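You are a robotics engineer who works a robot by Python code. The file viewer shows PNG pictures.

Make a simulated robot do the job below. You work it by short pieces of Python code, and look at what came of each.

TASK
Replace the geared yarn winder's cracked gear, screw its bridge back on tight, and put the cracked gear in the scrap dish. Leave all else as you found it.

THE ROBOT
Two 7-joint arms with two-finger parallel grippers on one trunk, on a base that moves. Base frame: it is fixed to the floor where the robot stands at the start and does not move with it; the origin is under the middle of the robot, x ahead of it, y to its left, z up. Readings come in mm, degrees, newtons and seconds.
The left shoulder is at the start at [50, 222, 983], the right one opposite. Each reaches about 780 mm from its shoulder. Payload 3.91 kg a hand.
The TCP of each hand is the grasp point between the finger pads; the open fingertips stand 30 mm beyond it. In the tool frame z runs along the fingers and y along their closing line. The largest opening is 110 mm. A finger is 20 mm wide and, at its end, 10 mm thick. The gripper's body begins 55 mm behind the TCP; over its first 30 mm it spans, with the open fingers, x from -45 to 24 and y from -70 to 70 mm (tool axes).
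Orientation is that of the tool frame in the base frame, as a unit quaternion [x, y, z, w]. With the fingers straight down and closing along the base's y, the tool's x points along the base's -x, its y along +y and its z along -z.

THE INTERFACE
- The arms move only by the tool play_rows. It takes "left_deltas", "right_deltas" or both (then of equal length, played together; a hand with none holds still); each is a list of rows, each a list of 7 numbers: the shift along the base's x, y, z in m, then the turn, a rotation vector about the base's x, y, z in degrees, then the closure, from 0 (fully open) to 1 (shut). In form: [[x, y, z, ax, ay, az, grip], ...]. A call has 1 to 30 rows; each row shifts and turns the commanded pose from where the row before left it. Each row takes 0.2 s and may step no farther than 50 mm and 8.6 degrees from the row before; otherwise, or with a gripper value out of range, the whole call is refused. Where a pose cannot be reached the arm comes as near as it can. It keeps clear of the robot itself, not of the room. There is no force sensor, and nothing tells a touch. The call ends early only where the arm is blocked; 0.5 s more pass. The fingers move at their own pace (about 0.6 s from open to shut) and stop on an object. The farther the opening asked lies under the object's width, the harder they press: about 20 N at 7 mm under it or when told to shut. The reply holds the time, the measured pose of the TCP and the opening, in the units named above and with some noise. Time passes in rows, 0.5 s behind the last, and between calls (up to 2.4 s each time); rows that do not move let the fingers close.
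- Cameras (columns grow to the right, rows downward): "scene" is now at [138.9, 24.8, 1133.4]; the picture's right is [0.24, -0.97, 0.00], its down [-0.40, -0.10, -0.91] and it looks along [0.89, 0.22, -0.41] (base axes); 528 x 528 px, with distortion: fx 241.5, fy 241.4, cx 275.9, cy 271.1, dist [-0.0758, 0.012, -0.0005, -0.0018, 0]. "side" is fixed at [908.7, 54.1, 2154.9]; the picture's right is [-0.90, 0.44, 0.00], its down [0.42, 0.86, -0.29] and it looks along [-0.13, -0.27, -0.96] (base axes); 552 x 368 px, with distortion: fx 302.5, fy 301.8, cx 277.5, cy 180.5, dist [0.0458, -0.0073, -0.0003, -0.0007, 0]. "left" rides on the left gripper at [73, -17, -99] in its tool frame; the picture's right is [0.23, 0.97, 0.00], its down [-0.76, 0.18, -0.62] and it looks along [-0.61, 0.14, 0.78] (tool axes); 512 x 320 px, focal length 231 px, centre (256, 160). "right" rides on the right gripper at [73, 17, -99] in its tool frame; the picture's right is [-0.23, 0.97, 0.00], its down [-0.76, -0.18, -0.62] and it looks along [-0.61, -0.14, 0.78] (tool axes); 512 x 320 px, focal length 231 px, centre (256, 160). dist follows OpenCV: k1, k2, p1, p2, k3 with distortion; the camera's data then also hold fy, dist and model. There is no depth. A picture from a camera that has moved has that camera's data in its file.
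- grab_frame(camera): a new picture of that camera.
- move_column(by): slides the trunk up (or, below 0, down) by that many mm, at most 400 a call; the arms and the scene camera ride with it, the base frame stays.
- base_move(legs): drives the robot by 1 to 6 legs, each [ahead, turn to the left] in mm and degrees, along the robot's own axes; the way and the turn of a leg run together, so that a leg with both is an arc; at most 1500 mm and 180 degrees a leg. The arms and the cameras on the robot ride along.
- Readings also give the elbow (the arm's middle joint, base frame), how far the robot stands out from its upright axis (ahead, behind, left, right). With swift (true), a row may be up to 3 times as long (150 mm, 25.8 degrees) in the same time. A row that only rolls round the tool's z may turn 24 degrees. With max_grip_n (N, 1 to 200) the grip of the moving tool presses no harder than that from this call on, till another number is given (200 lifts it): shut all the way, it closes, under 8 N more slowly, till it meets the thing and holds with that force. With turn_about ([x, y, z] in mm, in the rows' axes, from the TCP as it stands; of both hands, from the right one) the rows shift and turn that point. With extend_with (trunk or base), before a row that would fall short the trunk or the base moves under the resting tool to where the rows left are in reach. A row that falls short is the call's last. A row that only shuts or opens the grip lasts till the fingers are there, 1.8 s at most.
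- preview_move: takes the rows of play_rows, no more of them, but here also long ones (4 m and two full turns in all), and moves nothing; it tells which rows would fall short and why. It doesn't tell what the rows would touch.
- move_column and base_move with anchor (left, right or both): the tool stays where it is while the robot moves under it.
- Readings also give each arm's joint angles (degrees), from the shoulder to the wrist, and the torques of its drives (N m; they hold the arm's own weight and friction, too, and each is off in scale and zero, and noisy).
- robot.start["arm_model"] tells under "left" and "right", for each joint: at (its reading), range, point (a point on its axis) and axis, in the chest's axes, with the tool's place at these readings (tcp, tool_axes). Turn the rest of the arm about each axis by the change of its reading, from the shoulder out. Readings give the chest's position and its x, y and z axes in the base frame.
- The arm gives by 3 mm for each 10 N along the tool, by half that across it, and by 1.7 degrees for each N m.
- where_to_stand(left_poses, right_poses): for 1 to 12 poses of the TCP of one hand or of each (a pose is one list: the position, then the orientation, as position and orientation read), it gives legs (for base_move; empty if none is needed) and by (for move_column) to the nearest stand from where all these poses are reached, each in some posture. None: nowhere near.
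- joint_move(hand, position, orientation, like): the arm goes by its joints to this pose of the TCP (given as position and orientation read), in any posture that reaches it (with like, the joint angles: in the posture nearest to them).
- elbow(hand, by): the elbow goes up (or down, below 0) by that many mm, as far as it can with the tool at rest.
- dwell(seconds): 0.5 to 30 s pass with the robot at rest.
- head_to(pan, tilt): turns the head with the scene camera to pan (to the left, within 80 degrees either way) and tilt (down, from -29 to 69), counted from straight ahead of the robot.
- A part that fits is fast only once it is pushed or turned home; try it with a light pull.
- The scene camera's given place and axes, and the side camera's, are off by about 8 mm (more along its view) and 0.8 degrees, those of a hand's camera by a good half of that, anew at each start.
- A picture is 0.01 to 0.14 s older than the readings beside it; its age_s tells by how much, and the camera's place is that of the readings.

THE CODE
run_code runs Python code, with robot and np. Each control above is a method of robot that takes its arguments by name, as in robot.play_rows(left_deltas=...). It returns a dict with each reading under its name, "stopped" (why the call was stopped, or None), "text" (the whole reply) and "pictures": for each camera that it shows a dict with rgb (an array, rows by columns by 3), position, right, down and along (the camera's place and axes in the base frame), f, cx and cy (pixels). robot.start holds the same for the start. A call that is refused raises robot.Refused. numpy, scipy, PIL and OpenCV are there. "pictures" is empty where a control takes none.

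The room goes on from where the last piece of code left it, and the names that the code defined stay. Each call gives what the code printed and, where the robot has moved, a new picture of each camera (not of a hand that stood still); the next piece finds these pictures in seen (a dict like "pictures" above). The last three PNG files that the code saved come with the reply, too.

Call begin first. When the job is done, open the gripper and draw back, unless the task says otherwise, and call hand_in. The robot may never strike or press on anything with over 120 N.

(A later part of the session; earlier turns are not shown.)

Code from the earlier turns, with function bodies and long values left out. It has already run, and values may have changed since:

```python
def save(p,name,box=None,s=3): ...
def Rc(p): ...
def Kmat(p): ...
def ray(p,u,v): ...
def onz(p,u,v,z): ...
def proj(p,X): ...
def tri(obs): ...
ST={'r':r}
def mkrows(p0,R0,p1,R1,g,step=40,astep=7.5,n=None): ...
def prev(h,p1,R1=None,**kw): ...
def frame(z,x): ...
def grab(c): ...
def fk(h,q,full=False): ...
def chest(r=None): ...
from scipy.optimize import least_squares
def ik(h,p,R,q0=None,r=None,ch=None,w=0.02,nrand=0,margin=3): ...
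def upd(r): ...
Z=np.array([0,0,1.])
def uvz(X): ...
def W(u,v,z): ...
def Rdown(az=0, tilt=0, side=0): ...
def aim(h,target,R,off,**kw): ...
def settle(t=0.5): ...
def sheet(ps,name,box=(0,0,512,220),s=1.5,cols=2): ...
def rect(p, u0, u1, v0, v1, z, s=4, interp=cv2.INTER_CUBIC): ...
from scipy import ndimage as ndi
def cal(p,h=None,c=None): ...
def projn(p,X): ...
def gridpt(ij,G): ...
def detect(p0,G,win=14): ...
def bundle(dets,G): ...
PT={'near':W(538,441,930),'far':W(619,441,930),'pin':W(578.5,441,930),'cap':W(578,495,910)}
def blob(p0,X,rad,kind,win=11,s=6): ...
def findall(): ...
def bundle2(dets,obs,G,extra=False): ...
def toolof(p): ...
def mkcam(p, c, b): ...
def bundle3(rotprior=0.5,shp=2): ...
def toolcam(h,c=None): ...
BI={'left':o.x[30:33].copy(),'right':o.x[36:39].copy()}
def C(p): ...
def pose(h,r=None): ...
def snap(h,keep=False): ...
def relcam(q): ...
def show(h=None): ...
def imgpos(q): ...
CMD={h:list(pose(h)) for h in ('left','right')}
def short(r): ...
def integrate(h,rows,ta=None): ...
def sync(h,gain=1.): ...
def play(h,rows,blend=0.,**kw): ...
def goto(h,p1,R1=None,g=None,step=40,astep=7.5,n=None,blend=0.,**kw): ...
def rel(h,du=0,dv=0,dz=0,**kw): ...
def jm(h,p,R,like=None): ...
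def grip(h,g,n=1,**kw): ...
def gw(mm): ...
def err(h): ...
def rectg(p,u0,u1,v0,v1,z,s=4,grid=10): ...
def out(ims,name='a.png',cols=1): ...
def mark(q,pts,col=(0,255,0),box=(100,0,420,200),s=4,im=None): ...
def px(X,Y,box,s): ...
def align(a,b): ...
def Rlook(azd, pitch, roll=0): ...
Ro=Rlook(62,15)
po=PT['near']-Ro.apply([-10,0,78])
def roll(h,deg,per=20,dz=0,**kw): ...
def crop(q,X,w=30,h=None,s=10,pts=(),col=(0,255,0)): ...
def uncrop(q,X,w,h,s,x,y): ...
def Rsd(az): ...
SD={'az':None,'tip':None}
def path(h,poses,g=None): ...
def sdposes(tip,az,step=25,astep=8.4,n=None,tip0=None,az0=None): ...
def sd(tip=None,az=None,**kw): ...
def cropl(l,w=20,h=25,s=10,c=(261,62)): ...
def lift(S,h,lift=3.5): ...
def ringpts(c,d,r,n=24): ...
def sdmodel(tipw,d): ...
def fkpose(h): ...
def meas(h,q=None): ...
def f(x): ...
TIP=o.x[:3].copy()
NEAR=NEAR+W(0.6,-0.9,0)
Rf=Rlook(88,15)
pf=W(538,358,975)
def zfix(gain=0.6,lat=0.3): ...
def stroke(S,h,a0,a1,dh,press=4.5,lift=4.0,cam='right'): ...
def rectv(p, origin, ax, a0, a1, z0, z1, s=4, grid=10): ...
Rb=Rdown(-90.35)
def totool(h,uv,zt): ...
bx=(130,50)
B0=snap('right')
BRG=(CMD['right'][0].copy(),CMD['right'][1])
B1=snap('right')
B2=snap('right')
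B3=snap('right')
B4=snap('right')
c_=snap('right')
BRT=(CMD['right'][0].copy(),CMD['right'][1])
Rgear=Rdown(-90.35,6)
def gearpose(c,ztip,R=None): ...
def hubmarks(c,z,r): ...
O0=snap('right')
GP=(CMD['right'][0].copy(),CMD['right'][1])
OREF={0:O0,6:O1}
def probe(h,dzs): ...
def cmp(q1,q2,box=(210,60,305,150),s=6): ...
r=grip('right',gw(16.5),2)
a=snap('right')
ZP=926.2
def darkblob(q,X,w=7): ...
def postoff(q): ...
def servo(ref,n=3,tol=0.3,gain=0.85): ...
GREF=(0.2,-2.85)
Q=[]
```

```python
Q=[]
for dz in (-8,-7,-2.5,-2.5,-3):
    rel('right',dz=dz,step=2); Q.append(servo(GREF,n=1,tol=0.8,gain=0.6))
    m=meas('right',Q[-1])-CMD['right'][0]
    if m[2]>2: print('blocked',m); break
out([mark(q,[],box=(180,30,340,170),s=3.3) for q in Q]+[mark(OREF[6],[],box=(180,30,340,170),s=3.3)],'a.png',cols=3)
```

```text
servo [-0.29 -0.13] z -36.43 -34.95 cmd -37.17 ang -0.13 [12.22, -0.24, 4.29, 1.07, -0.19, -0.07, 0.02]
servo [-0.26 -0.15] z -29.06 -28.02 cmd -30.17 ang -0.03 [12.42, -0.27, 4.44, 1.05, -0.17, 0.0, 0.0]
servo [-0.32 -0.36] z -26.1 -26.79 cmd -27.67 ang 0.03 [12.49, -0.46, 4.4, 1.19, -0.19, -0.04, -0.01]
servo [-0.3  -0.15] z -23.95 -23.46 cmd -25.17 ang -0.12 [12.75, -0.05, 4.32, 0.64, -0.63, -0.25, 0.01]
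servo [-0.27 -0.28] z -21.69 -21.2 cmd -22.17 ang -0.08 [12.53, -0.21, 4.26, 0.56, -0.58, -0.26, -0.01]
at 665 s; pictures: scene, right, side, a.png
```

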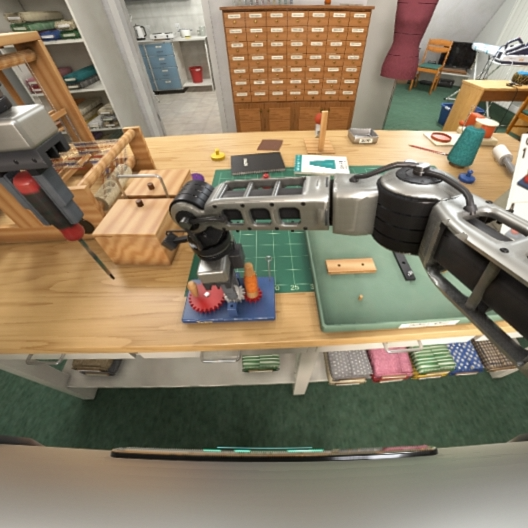

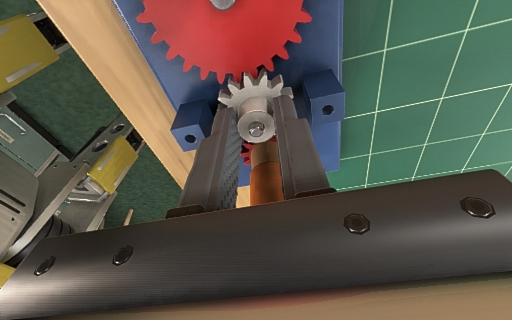

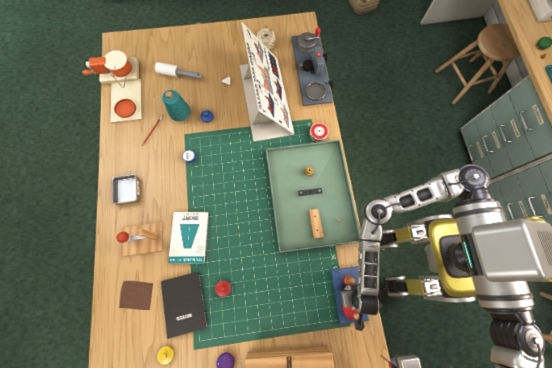

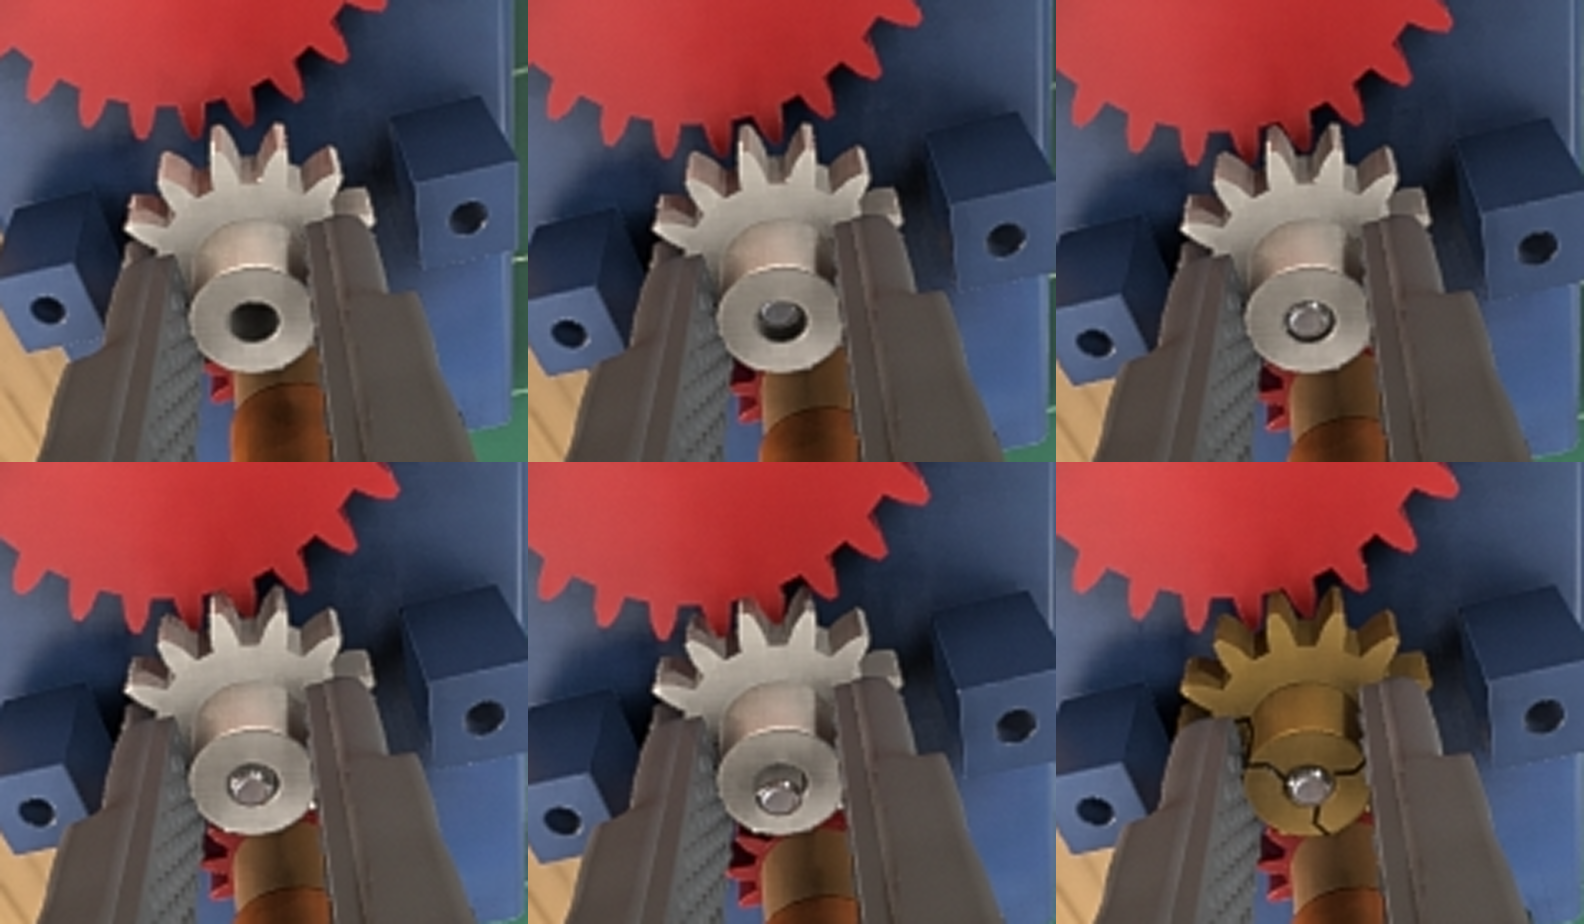

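```python
probe('right',[-3,-1.5,-1.5,-1])
a=snap('right'); print(postoff(a)[:3],postoff(O0)[:3])
out(cmp(O0,a),'a.png',cols=3)
```

```text
945.4 [ 0.41  0.49 -0.98] [11.76, -0.37, 3.78, 0.98, -0.17, -0.14, 0.03]
943.9 [0.37 0.47 0.47] [10.57, -0.43, 3.1, 0.89, -0.24, -0.31, -0.02]
942.4 [0.38 0.47 1.97] [9.97, -0.46, 2.62, 0.79, -0.25, -0.42, -0.01]
941.4 [0.37 0.51 2.98] [9.32, -0.44, 2.09, 0.74, -0.26, -0.57, 0.0]
(array([  0.19,  -2.87, -17.85]), array([  0.13,  -3.19, -18.28]), np.float64(-0.0817304990579291)) (array([  0.86,  -1.52, -15.64]), array([  0.61,  -2.72, -17.28]), np.float64(-0.10075890754118016))
at 667 s; pictures: scene, right, side, a.png
```

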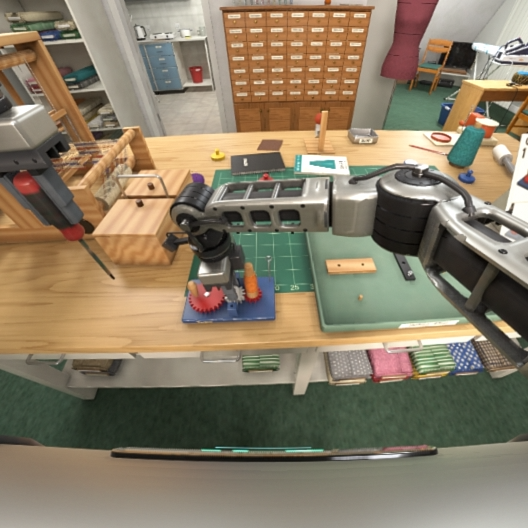

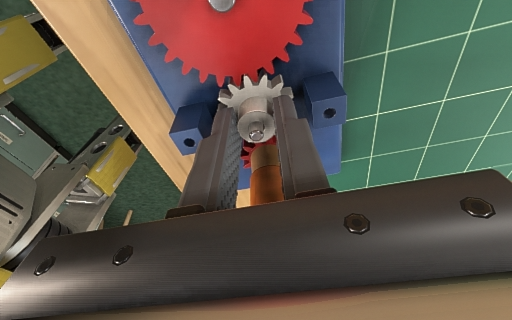

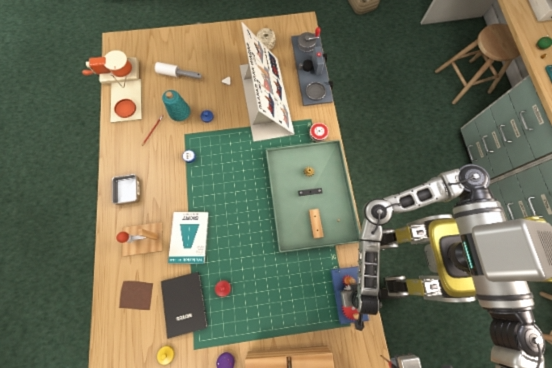

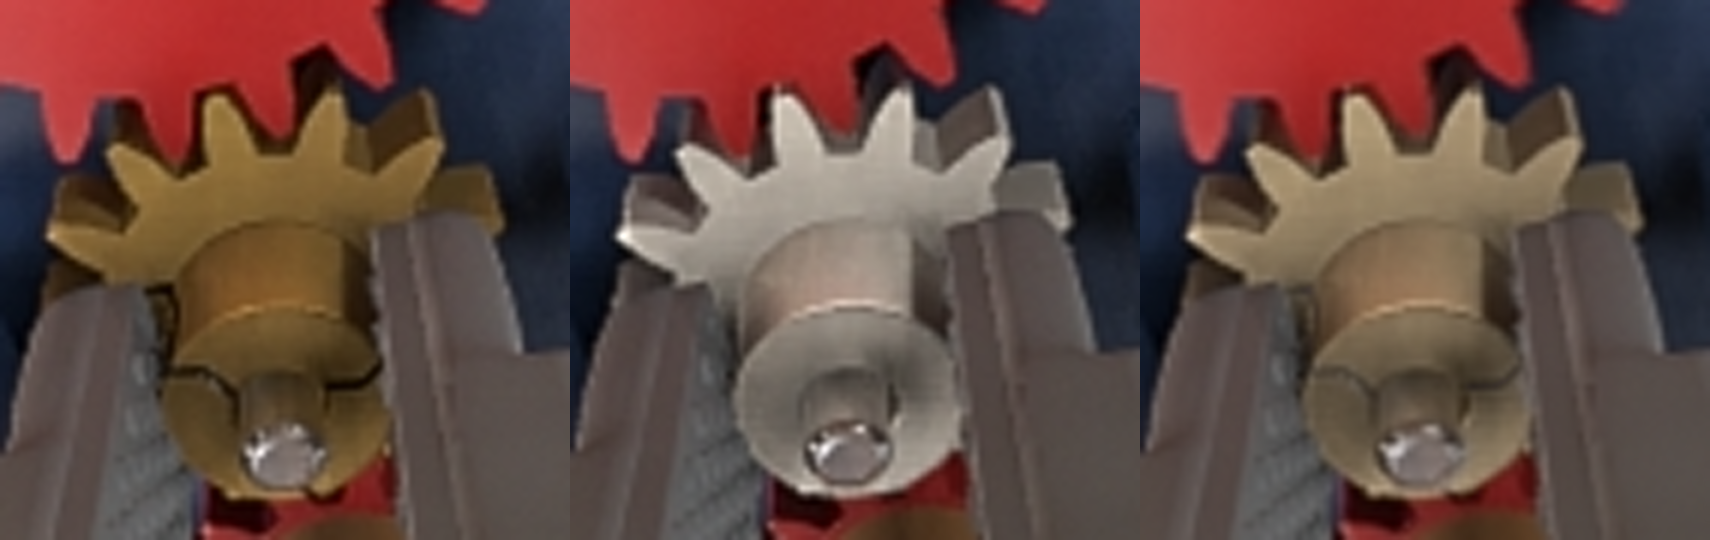

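```python
rel('right',dz=2.5); grip('right',gw(32)); grip('right',gw(32),1)
rel('right',dz=25,step=8); rel('right',dz=35,step=20); settle(); N1=snap('right')
rel('right',dz=70,step=30,blend=0.3)
goto('right',BRT[0]+Z*150,Rb,g=0,blend=0.3)
goto('right',BRT[0]+Z*14,step=30,blend=0.3); settle(); a=snap('right')
out([rectg(N1,520,630,390,490,909,7)],'a.png'); out([mark(a,[],box=(130,50,400,200),s=5)],'b.png'); print(uvz(meas('right',a)))
```

```text
[660.16  21.58 929.44]
at 677 s; pictures: scene, right, side, a.png, b.png
```

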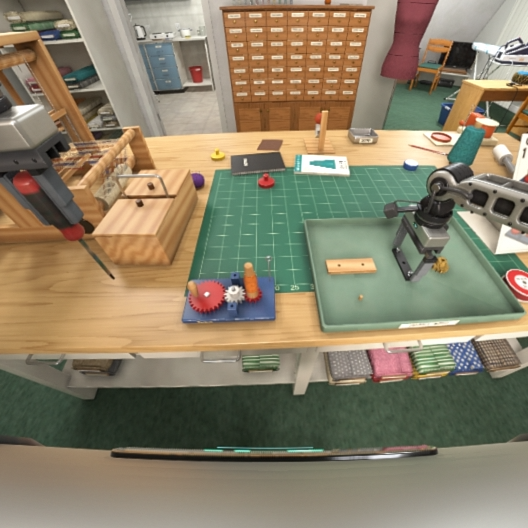

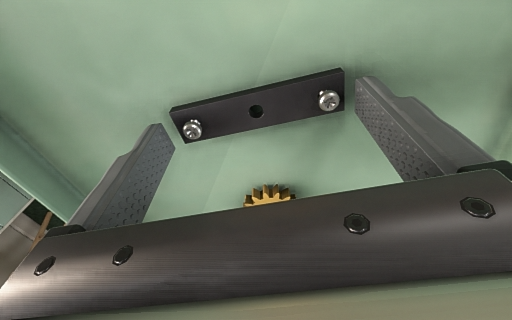

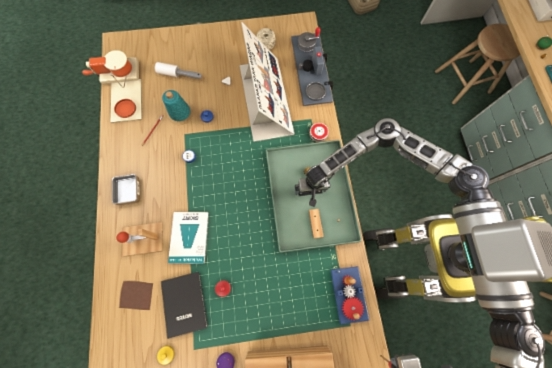

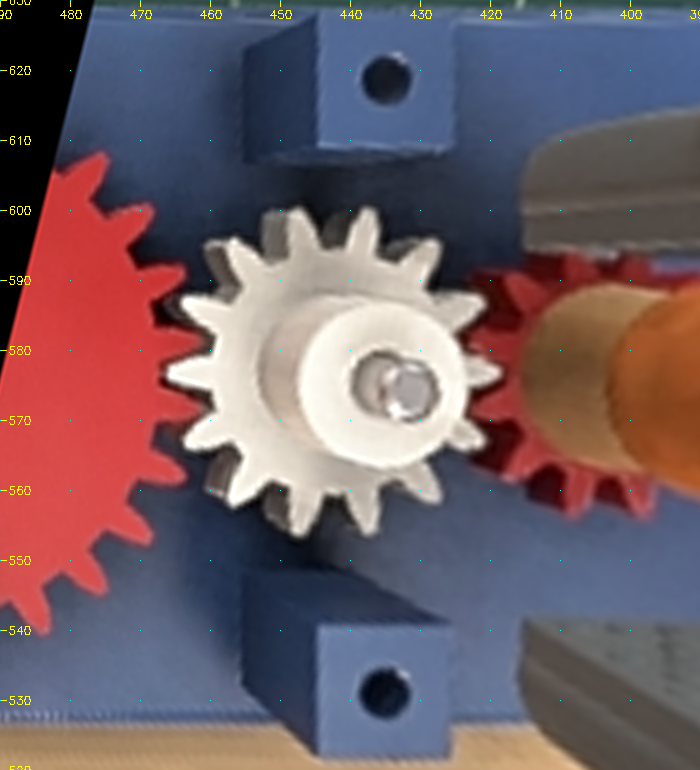

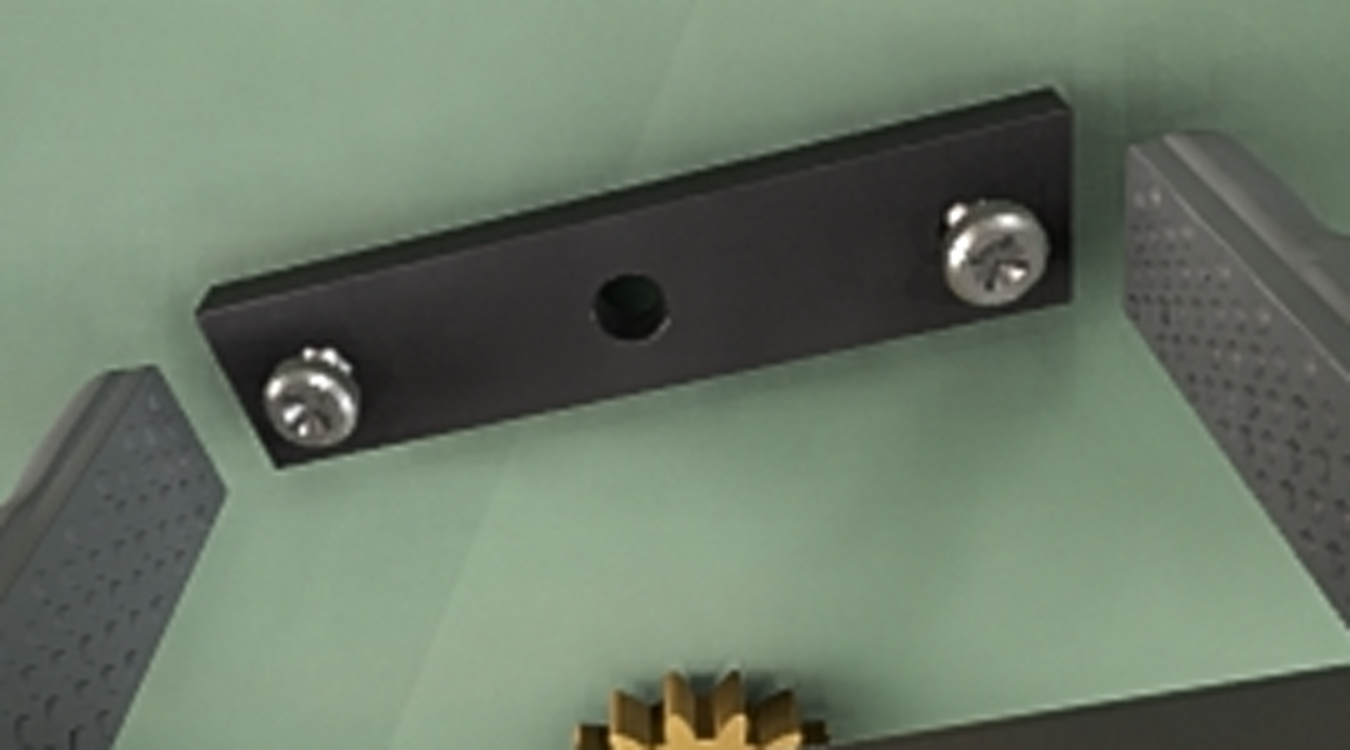

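```python
cs=[totool('right',px(x,y,bx,5),36.5) for x,y in [(196,316),(278,468),(1073,110),(1072,299)]]; cen=np.mean(cs,0); print(np.array(cs),cen)
goto('right',CMD['right'][0]+CMD['right'][1].apply([cen[0],cen[1]+0.5,0]))
rel('right',dz=-13.2,step=4); a=snap('right'); print(uvz(meas('right',a)),ST['r']['right_joint torques'])
grip('right',gw(95)); r=grip('right',gw(95),2); print(r['right_opening'])
rel('right',dz=12,step=2); b_=snap('right')
out(cmp(B3,b_,(150,60,370,170),4),'a.png')
```

```text
[[ 11.23 -51.95  36.5 ]
 [-12.29 -51.74  36.5 ]
 [ 11.75  53.07  36.5 ]
 [-11.55  52.99  36.5 ]] [-0.22  0.59 36.5 ]
[661.61  19.99 916.93] [12.22, 2.64, 4.58, 1.3, -0.11, -0.11, 0.02]
103.9
at 681 s; pictures: scene, right, side, a.png
```

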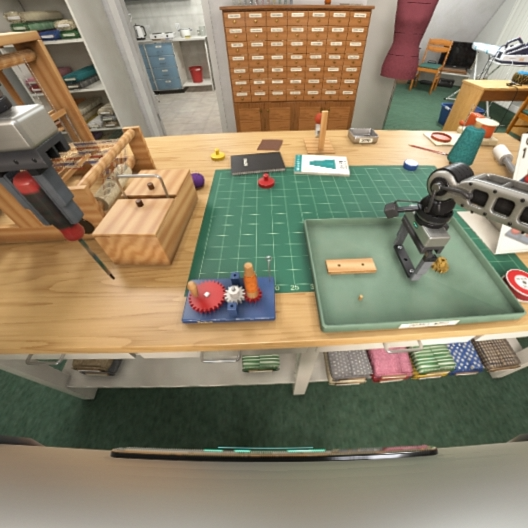

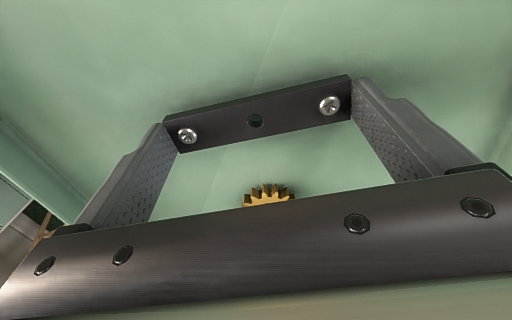

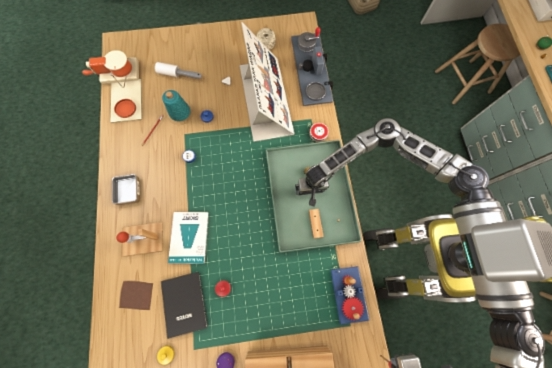

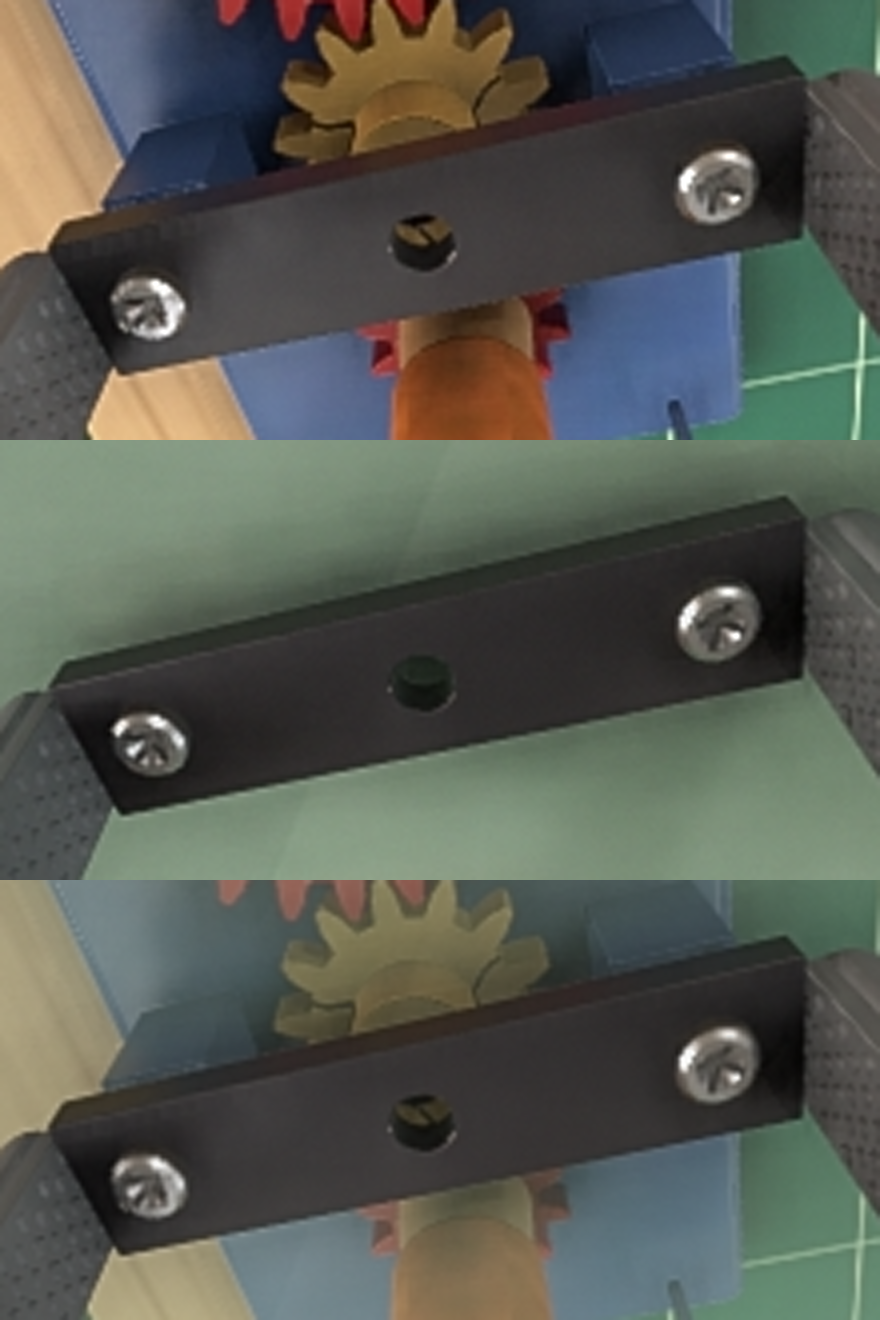

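```python
rel('right',dz=140,step=35,blend=0.3)
goto('right',BRG[0]+W(0,4,115),Rb,step=35,blend=0.3); settle(); sync('right',0.3)
goto('right',BRG[0]+W(0,0.8,42),step=20,blend=0.2); settle()
def inhand(q,uv,zabove):
    # offset from the TCP, in table axes, of a held point seen at pixel uv that lies zabove under the TCP
    t,R=toolof(q['raw']); t=t+BI[q['hand']]; return uvz(onz(q,*uv,t[2]-zabove)-t)
print('gear check',[inhand(OREF[k],(256.4,127.4),18.0) for k in (14,22,28)])
a=snap('right'); print('bridge hole',inhand(a,(255.3,120.3),23.5), inhand(B0,(255.3,120.3),23.5)); print(postoff(a)[:3])
def redmask(q,s=4):
    im=rect(q,525,625,455,500,909,s).astype(np.float32); ok=(im.sum(2)>0)
    return ndi.gaussian_filter(np.clip((im[...,0]/(im.sum(2)+1)-0.40)/0.15,0,1)*(im[...,1]<0.6*im[...,0]),1.2).astype(np.float32), ndi.binary_erosion(ok,iterations=6)
def gearreg(q,ref):
    # where the TCP of q lies against that of ref, judged by the big gear's outline
    A,oa=redmask(ref);B,ob=redmask(q); s=4
    rr,cc=np.nonzero(oa&ob); uu=625-rr/s; vv=500-cc/s; a_=A[rr,cc]; c=uvz(q['position'])
    def f(x):
        k=1+x[2]/(c[2]-909); th=np.radians(x[3])
        du=uu-575.6;dv=vv-501.0; u2=575.6+du*np.cos(th)-dv*np.sin(th); v2=501+du*np.sin(th)+dv*np.cos(th)
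        u3=c[0]+(u2-c[0]-x[0])/k; v3=c[1]+(v2-c[1]-x[1])/k
        return np.r_[ndi.map_coordinates(B,[(625-u3)*s,(500-v3)*s],order=1,mode='nearest')-a_, x[3]*3]
    o=least_squares(f,np.zeros(4),diff_step=None,x_scale=1.0,jac='3-point')
    tq=uvz(toolof(q['raw'])[0])+o.x[:3]; tr=uvz(toolof(ref['raw'])[0])
    return tq-tr,o.x[3]
for n_,q in (('B1',B1),('B2',B2),('B3',B3),('B4',B4),('now',a)): print(n_,gearreg(q,B0))
out([mark(a,[],box=(130,0,400,200),s=4)],'a.png')
```

```text
gear check [array([  0.56,  -2.41, -18.  ]), array([  0.54,  -2.43, -18.  ]), array([  0.57,  -2.4 , -18.  ])]
bridge hole [  0.32   0.86 -23.5 ] [  0.39   0.84 -23.5 ]
(array([ -0.43,  -0.91, -72.11]), array([ -0.38,  -0.75, -71.71]), np.float64(0.17073173328860794))
B1 (array([ 0.09, -0.51,  2.11]), np.float64(-0.02357982883424431))
B2 (array([ 0.18, -0.48,  5.43]), np.float64(0.01539650105664892))
B3 (array([ 0.84, -0.51,  9.31]), np.float64(-0.020544661955516484))
B4 (array([ 0.62, -0.27, 24.  ]), np.float64(-0.02900303852381396))
now (array([ 0.49,  1.68, 42.14]), np.float64(0.0667498502816873))
at 688 s; pictures: scene, right, side, a.png
```

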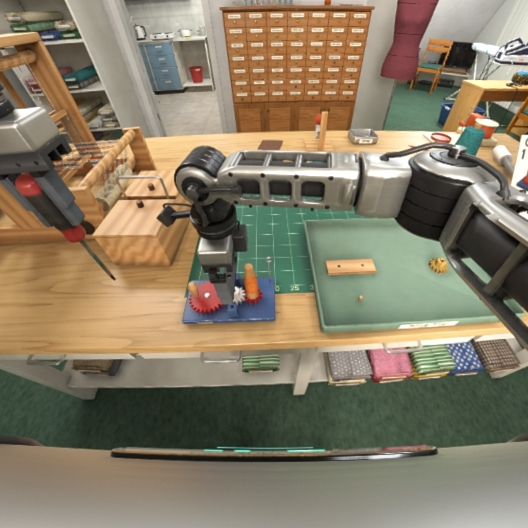

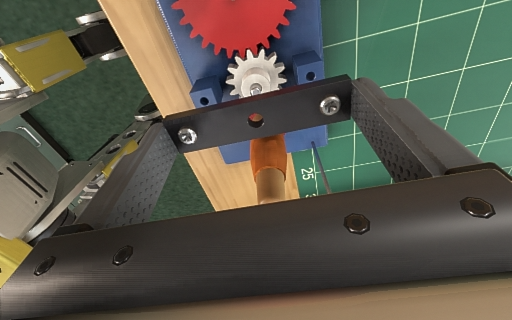

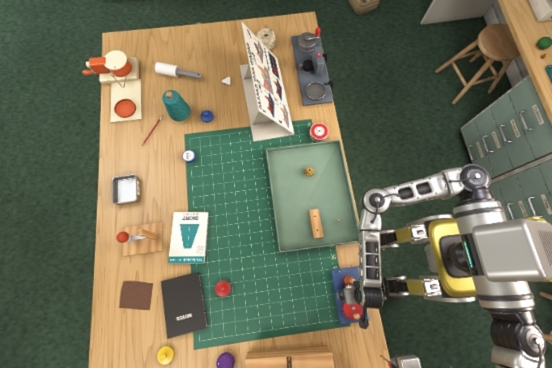

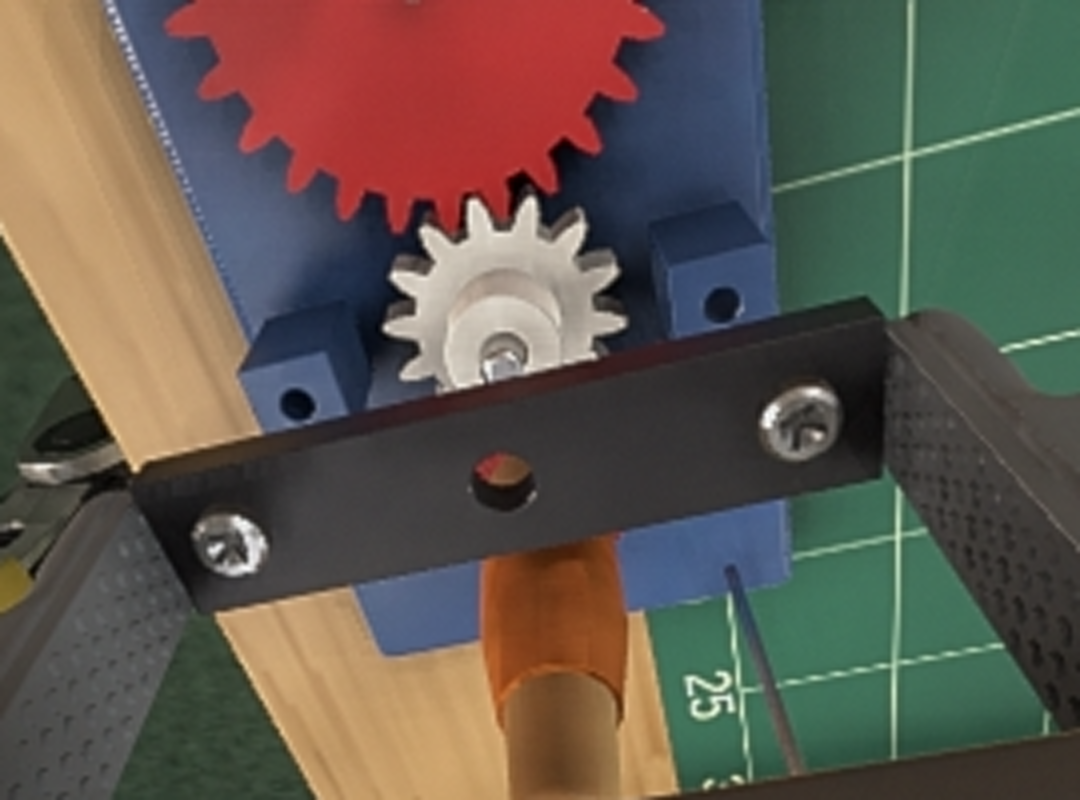

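```python
def servo2(ref=(0.1,-0.2),n=3,tol=0.3,gain=0.85):
    for i in range(n+1):
        q=snap('right'); d,th=gearreg(q,B0); e=np.array(ref)-d[:2]
        if np.linalg.norm(e)<tol or i==n: break
        rel('right',e[0]*gain,e[1]*gain,0)
    print('off',d,round(th,2),'cmd lift',(CMD['right'][0]-BRG[0])[2].round(1),ST['r']['right_joint torques'])
    return q,d
Q=[]
servo2(); rel('right',dz=-29,step=8); q,d=servo2(); Q.append(q)
rel('right',dz=-(d[2]-9.5),step=2); q,d=servo2(n=2); Q.append(q)
for dz in (-2.5,-2.5):
    rel('right',dz=dz,step=1.5); q,d=servo2(n=1,tol=0.5); Q.append(q)
out([mark(q,[],box=(150,60,370,170),s=3.6) for q in Q+[B2,B1]],'a.png',cols=2)
```

```text
off [ 0.31  0.07 41.9 ] 0.04 cmd lift 42.0 [12.89, -0.1, 5.08, 1.19, -0.13, -0.09, 0.02]
off [-0.01  0.29 13.76] 0.18 cmd lift 13.0 [13.68, -0.4, 5.39, 1.74, -0.06, 0.04, 0.06]
off [-0.85 -0.42  9.64] 0.08 cmd lift 8.8 [13.58, 0.31, 5.31, 1.89, -0.1, -0.04, 0.04]
off [ 0.36 -0.57  7.21] -0.04 cmd lift 6.3 [12.92, -0.58, 5.14, 1.54, -0.13, -0.14, 0.01]
off [ 0.16 -0.63  4.44] 0.11 cmd lift 3.8 [13.24, -0.13, 5.69, 1.19, -0.33, -0.02, 0.0]
at 695 s; pictures: scene, right, side, a.png
```

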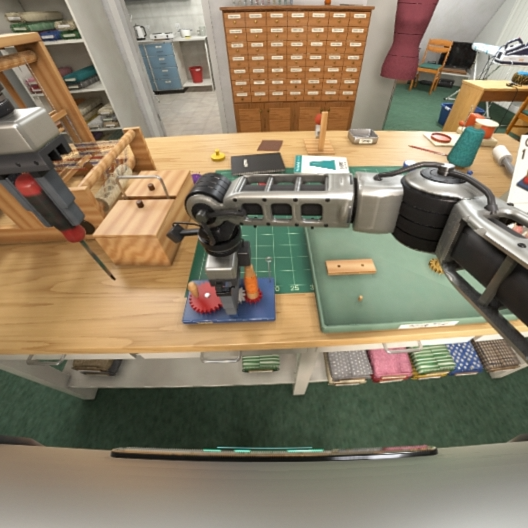

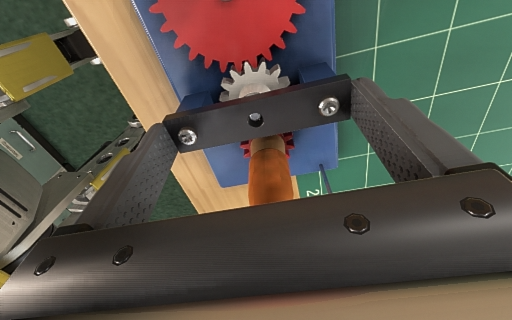

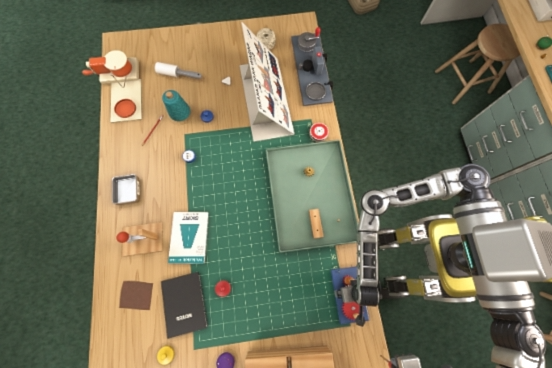

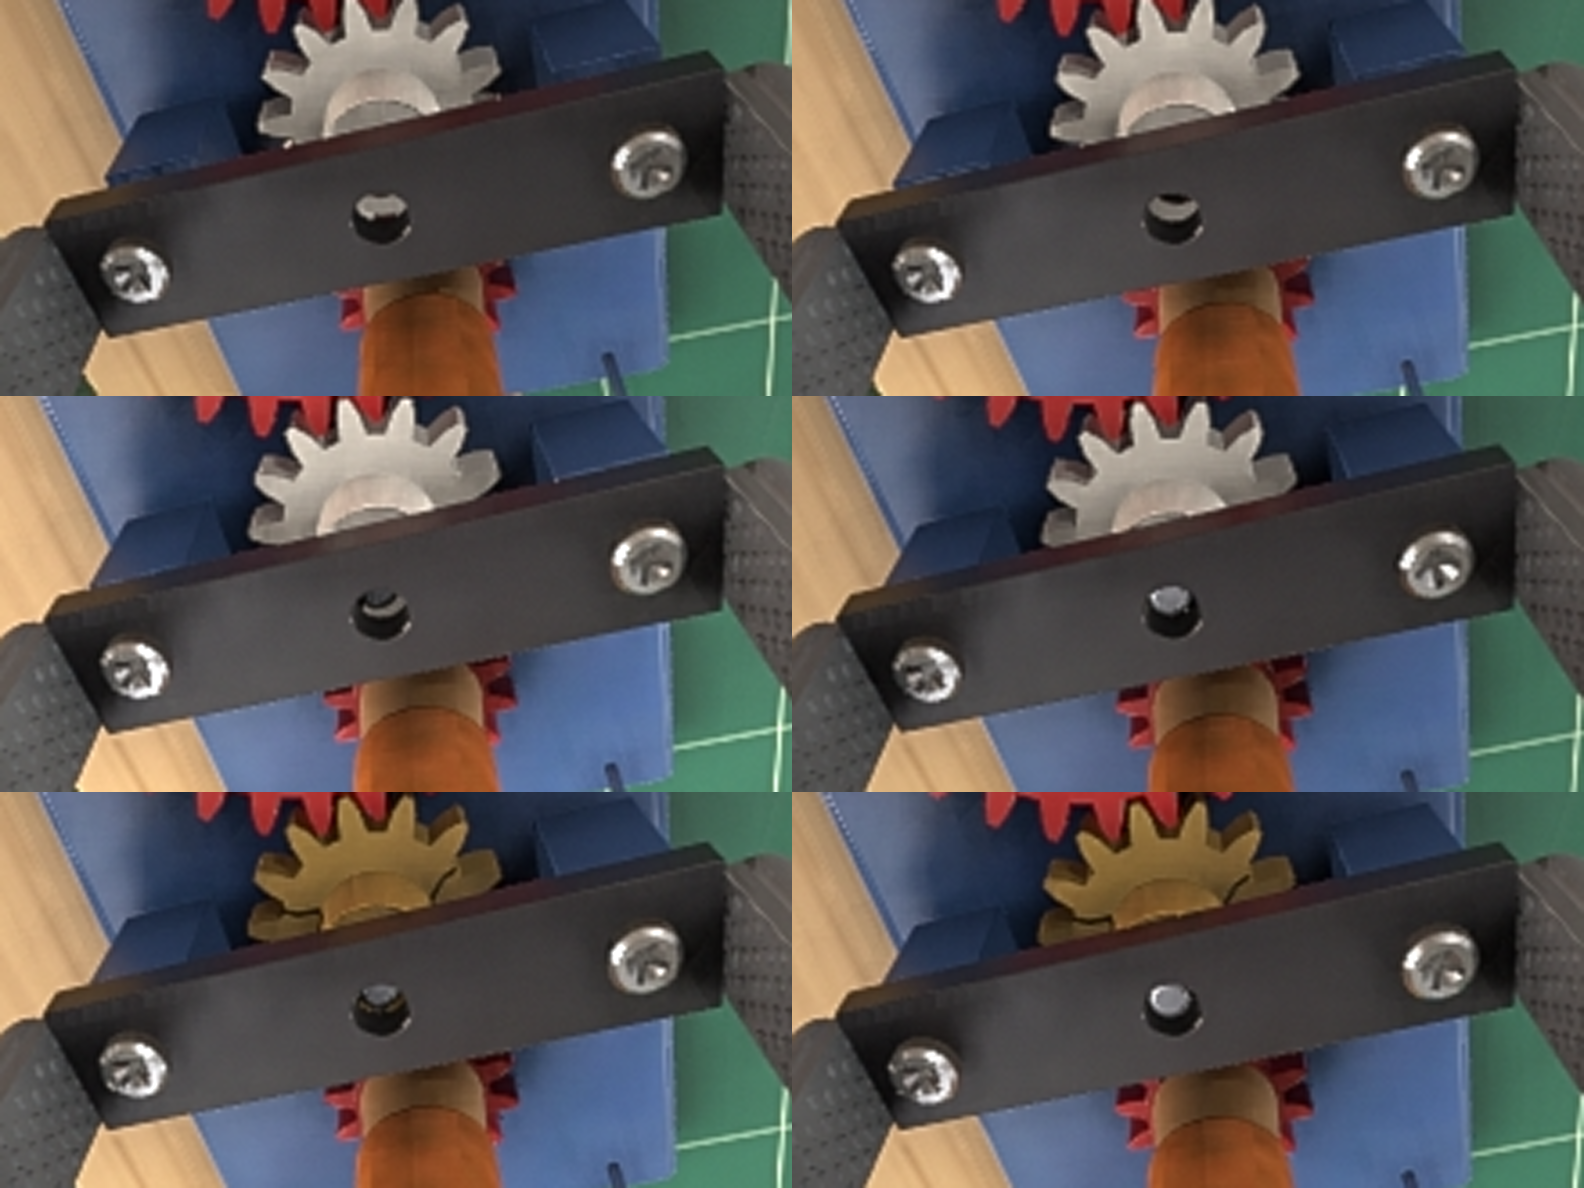

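```python
Q=[]
for dz in (-2,-2,-1.5):
    rel('right',dz=dz,step=1); q,d=servo2(ref=(0.05,-0.1),n=1,tol=0.6,gain=0.5); Q.append(q)
out(cmp(B0,Q[-1],(150,60,370,170),4.5),'a.png')
```

```text
off [ 0.17 -0.54  2.3 ] 0.14 cmd lift 1.8 [12.92, -0.43, 5.18, 1.27, -0.17, -0.12, 0.01]
off [ 0.21 -0.34  0.99] 0.06 cmd lift -0.2 [13.36, 0.2, 5.13, 0.98, -0.55, -0.19, 0.0]
off [ 0.14 -0.47  0.77] 0.05 cmd lift -1.7 [11.26, 0.94, 3.55, 1.58, -0.33, 0.09, -0.04]
at 697 s; pictures: scene, right, side, a.png
```

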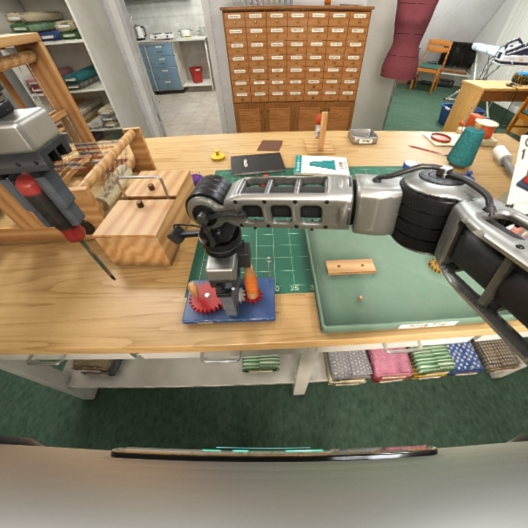

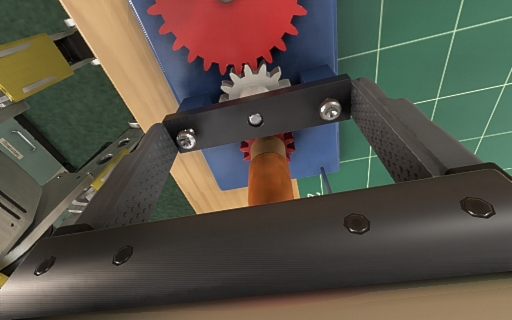

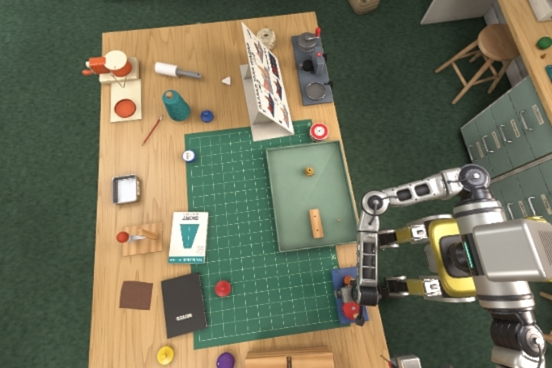

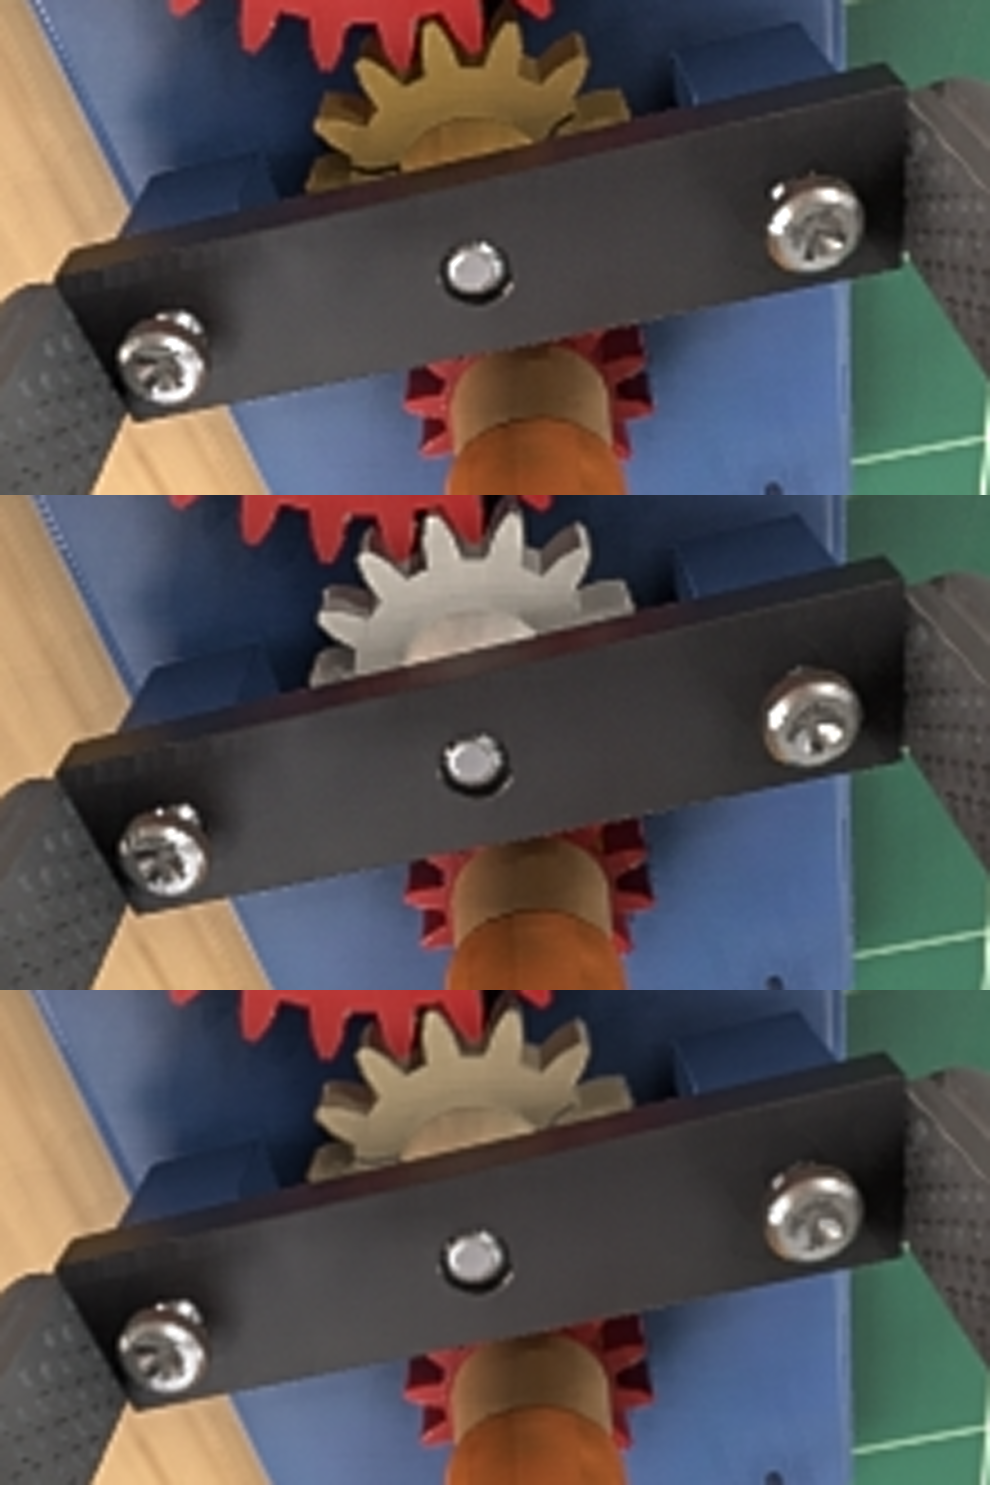

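```python
rel('right',dz=1.7); grip('right',0); grip('right',0,1); a=snap('right')
rel('right',dz=15,step=5); rel('right',dz=40,step=20); settle(); b_=snap('right')
rel('right',dz=70,step=35,blend=0.3); goto('right',W(560,300,1110),Rb,blend=0.3)
pre=W(540,270,1100); q,e=ik('right',pre,Rf,[70,43,-106,106,-3,20,-117]); print(q,e)
jm('right',pre,Rf,q); show('right')
goto('right',pf-Rf.apply([0,0,70])+Z*30,Rf,g=gw(10),blend=0.3)
goto('right',po-Ro.apply([0,0,40]),Ro,blend=0.3); goto('right',po,Ro,g=gw(70),step=20,blend=0.3); show()
out([rectg(b_,510,640,400,490,932.3,6)],'a.png')
```

```text
[  93.03   62.5  -110.82  117.32   -9.17   32.98  -97.73] 0.010172191479051152
right [ 540.14  269.76 1099.74] x [0.009, 0.262, 0.965] z [0.034, 0.965, -0.262] open 109.9 q [86.7, 63.1, -103.5, 117.0, -15.5, 33.6, -92.5]
left [ 540.82  641.12 1184.26] x [-1.0, 0.0, -0.011] z [0.011, -0.008, -1.0] open 29.2 q [100.9, 66.7, -74.0, 114.6, -74.6, 110.8, -126.8]
right [501.87 375.6  967.14] x [0.122, 0.229, 0.966] z [0.448, 0.856, -0.259] open 69.9 q [39.2, 44.6, -85.0, 124.5, -13.9, -18.9, -120.3]
at 708 s; pictures: scene, right, side, a.png
```

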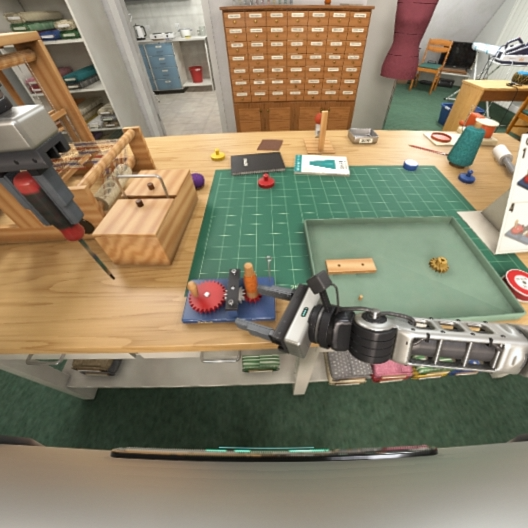

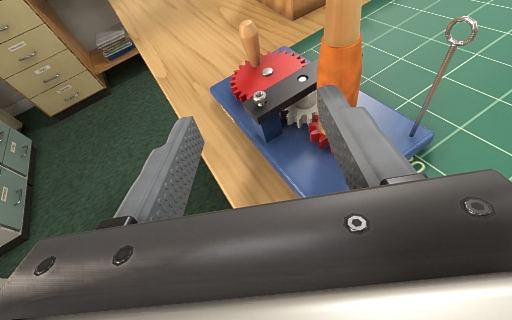

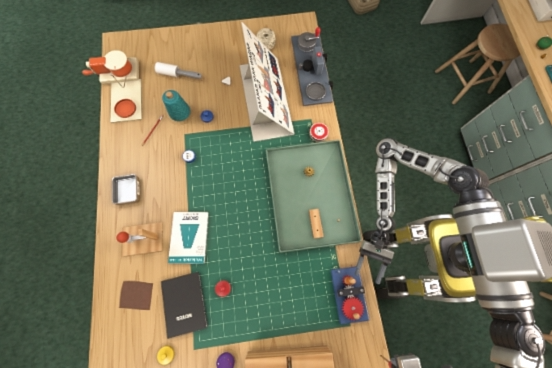

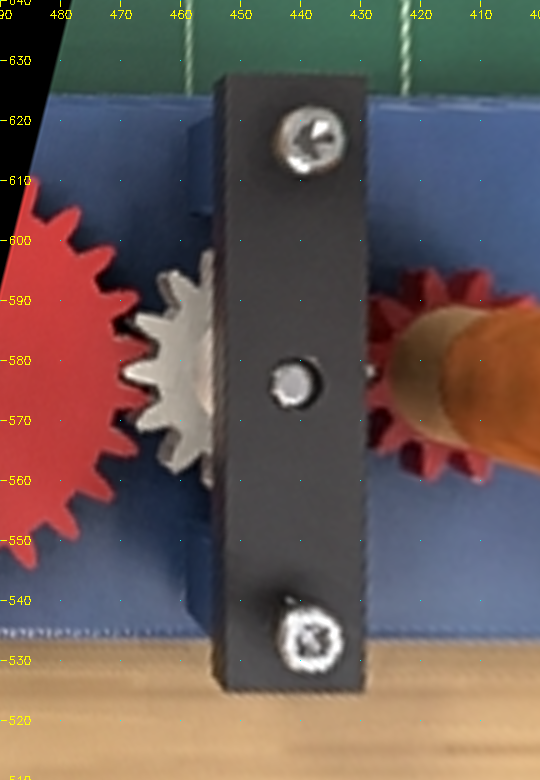

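```python
sync('left',0.7); SD['tip']=CMD['left'][0]+CMD['left'][1].apply(TIP)
sd(W(540,470,1020),90); sd(NEAR+Z*45,225); settle(); zfix(0.7,0.5); sd(NEAR+Z*22)
RV=[];LV=[];LP=[]
for az in (225,135,45,-45):
    sd(az=az); settle(); RV.append(snap('right')); LV.append(snap('left')); LP.append((CMD['left'][0].copy(),CMD['left'][1]))
    print(uvz(meas('left',LV[-1])-CMD['left'][0]),ST['r']['chest position'],ST['r']['left_opening'],ST['r']['left_joint angles'])
out([crop(q,PT['near']+Z*20,20,30,10,[p_+R.apply(TIP),PT['near']]) for q,(p_,R) in zip(RV,LP)],'a.png',cols=4)
out([mark(q,[],box=(200,40,320,210),s=4) for q in (c_ if False else LV[0],)],'b.png')
```

```text
[1.28 0.72 1.37] [271.1, 291.5, 1232.4] 29.2 [113.8, 33.6, -101.3, 114.0, -70.6, 84.3, 124.2]
[-1.09  1.24  0.84] [271.1, 291.2, 1230.0] 29.2 [108.1, 33.9, -94.3, 114.1, -73.9, 89.9, 36.5]
[-0.55  0.04 -0.43] [271.6, 291.8, 1233.7] 29.2 [101.4, 34.4, -87.8, 115.0, -78.4, 93.8, -52.0]
[0.36 0.37 0.55] [271.5, 291.8, 1233.9] 29.2 [96.1, 34.3, -81.9, 114.6, -80.4, 97.9, -141.8]
at 726 s; pictures: scene, left, side, a.png, b.png
```

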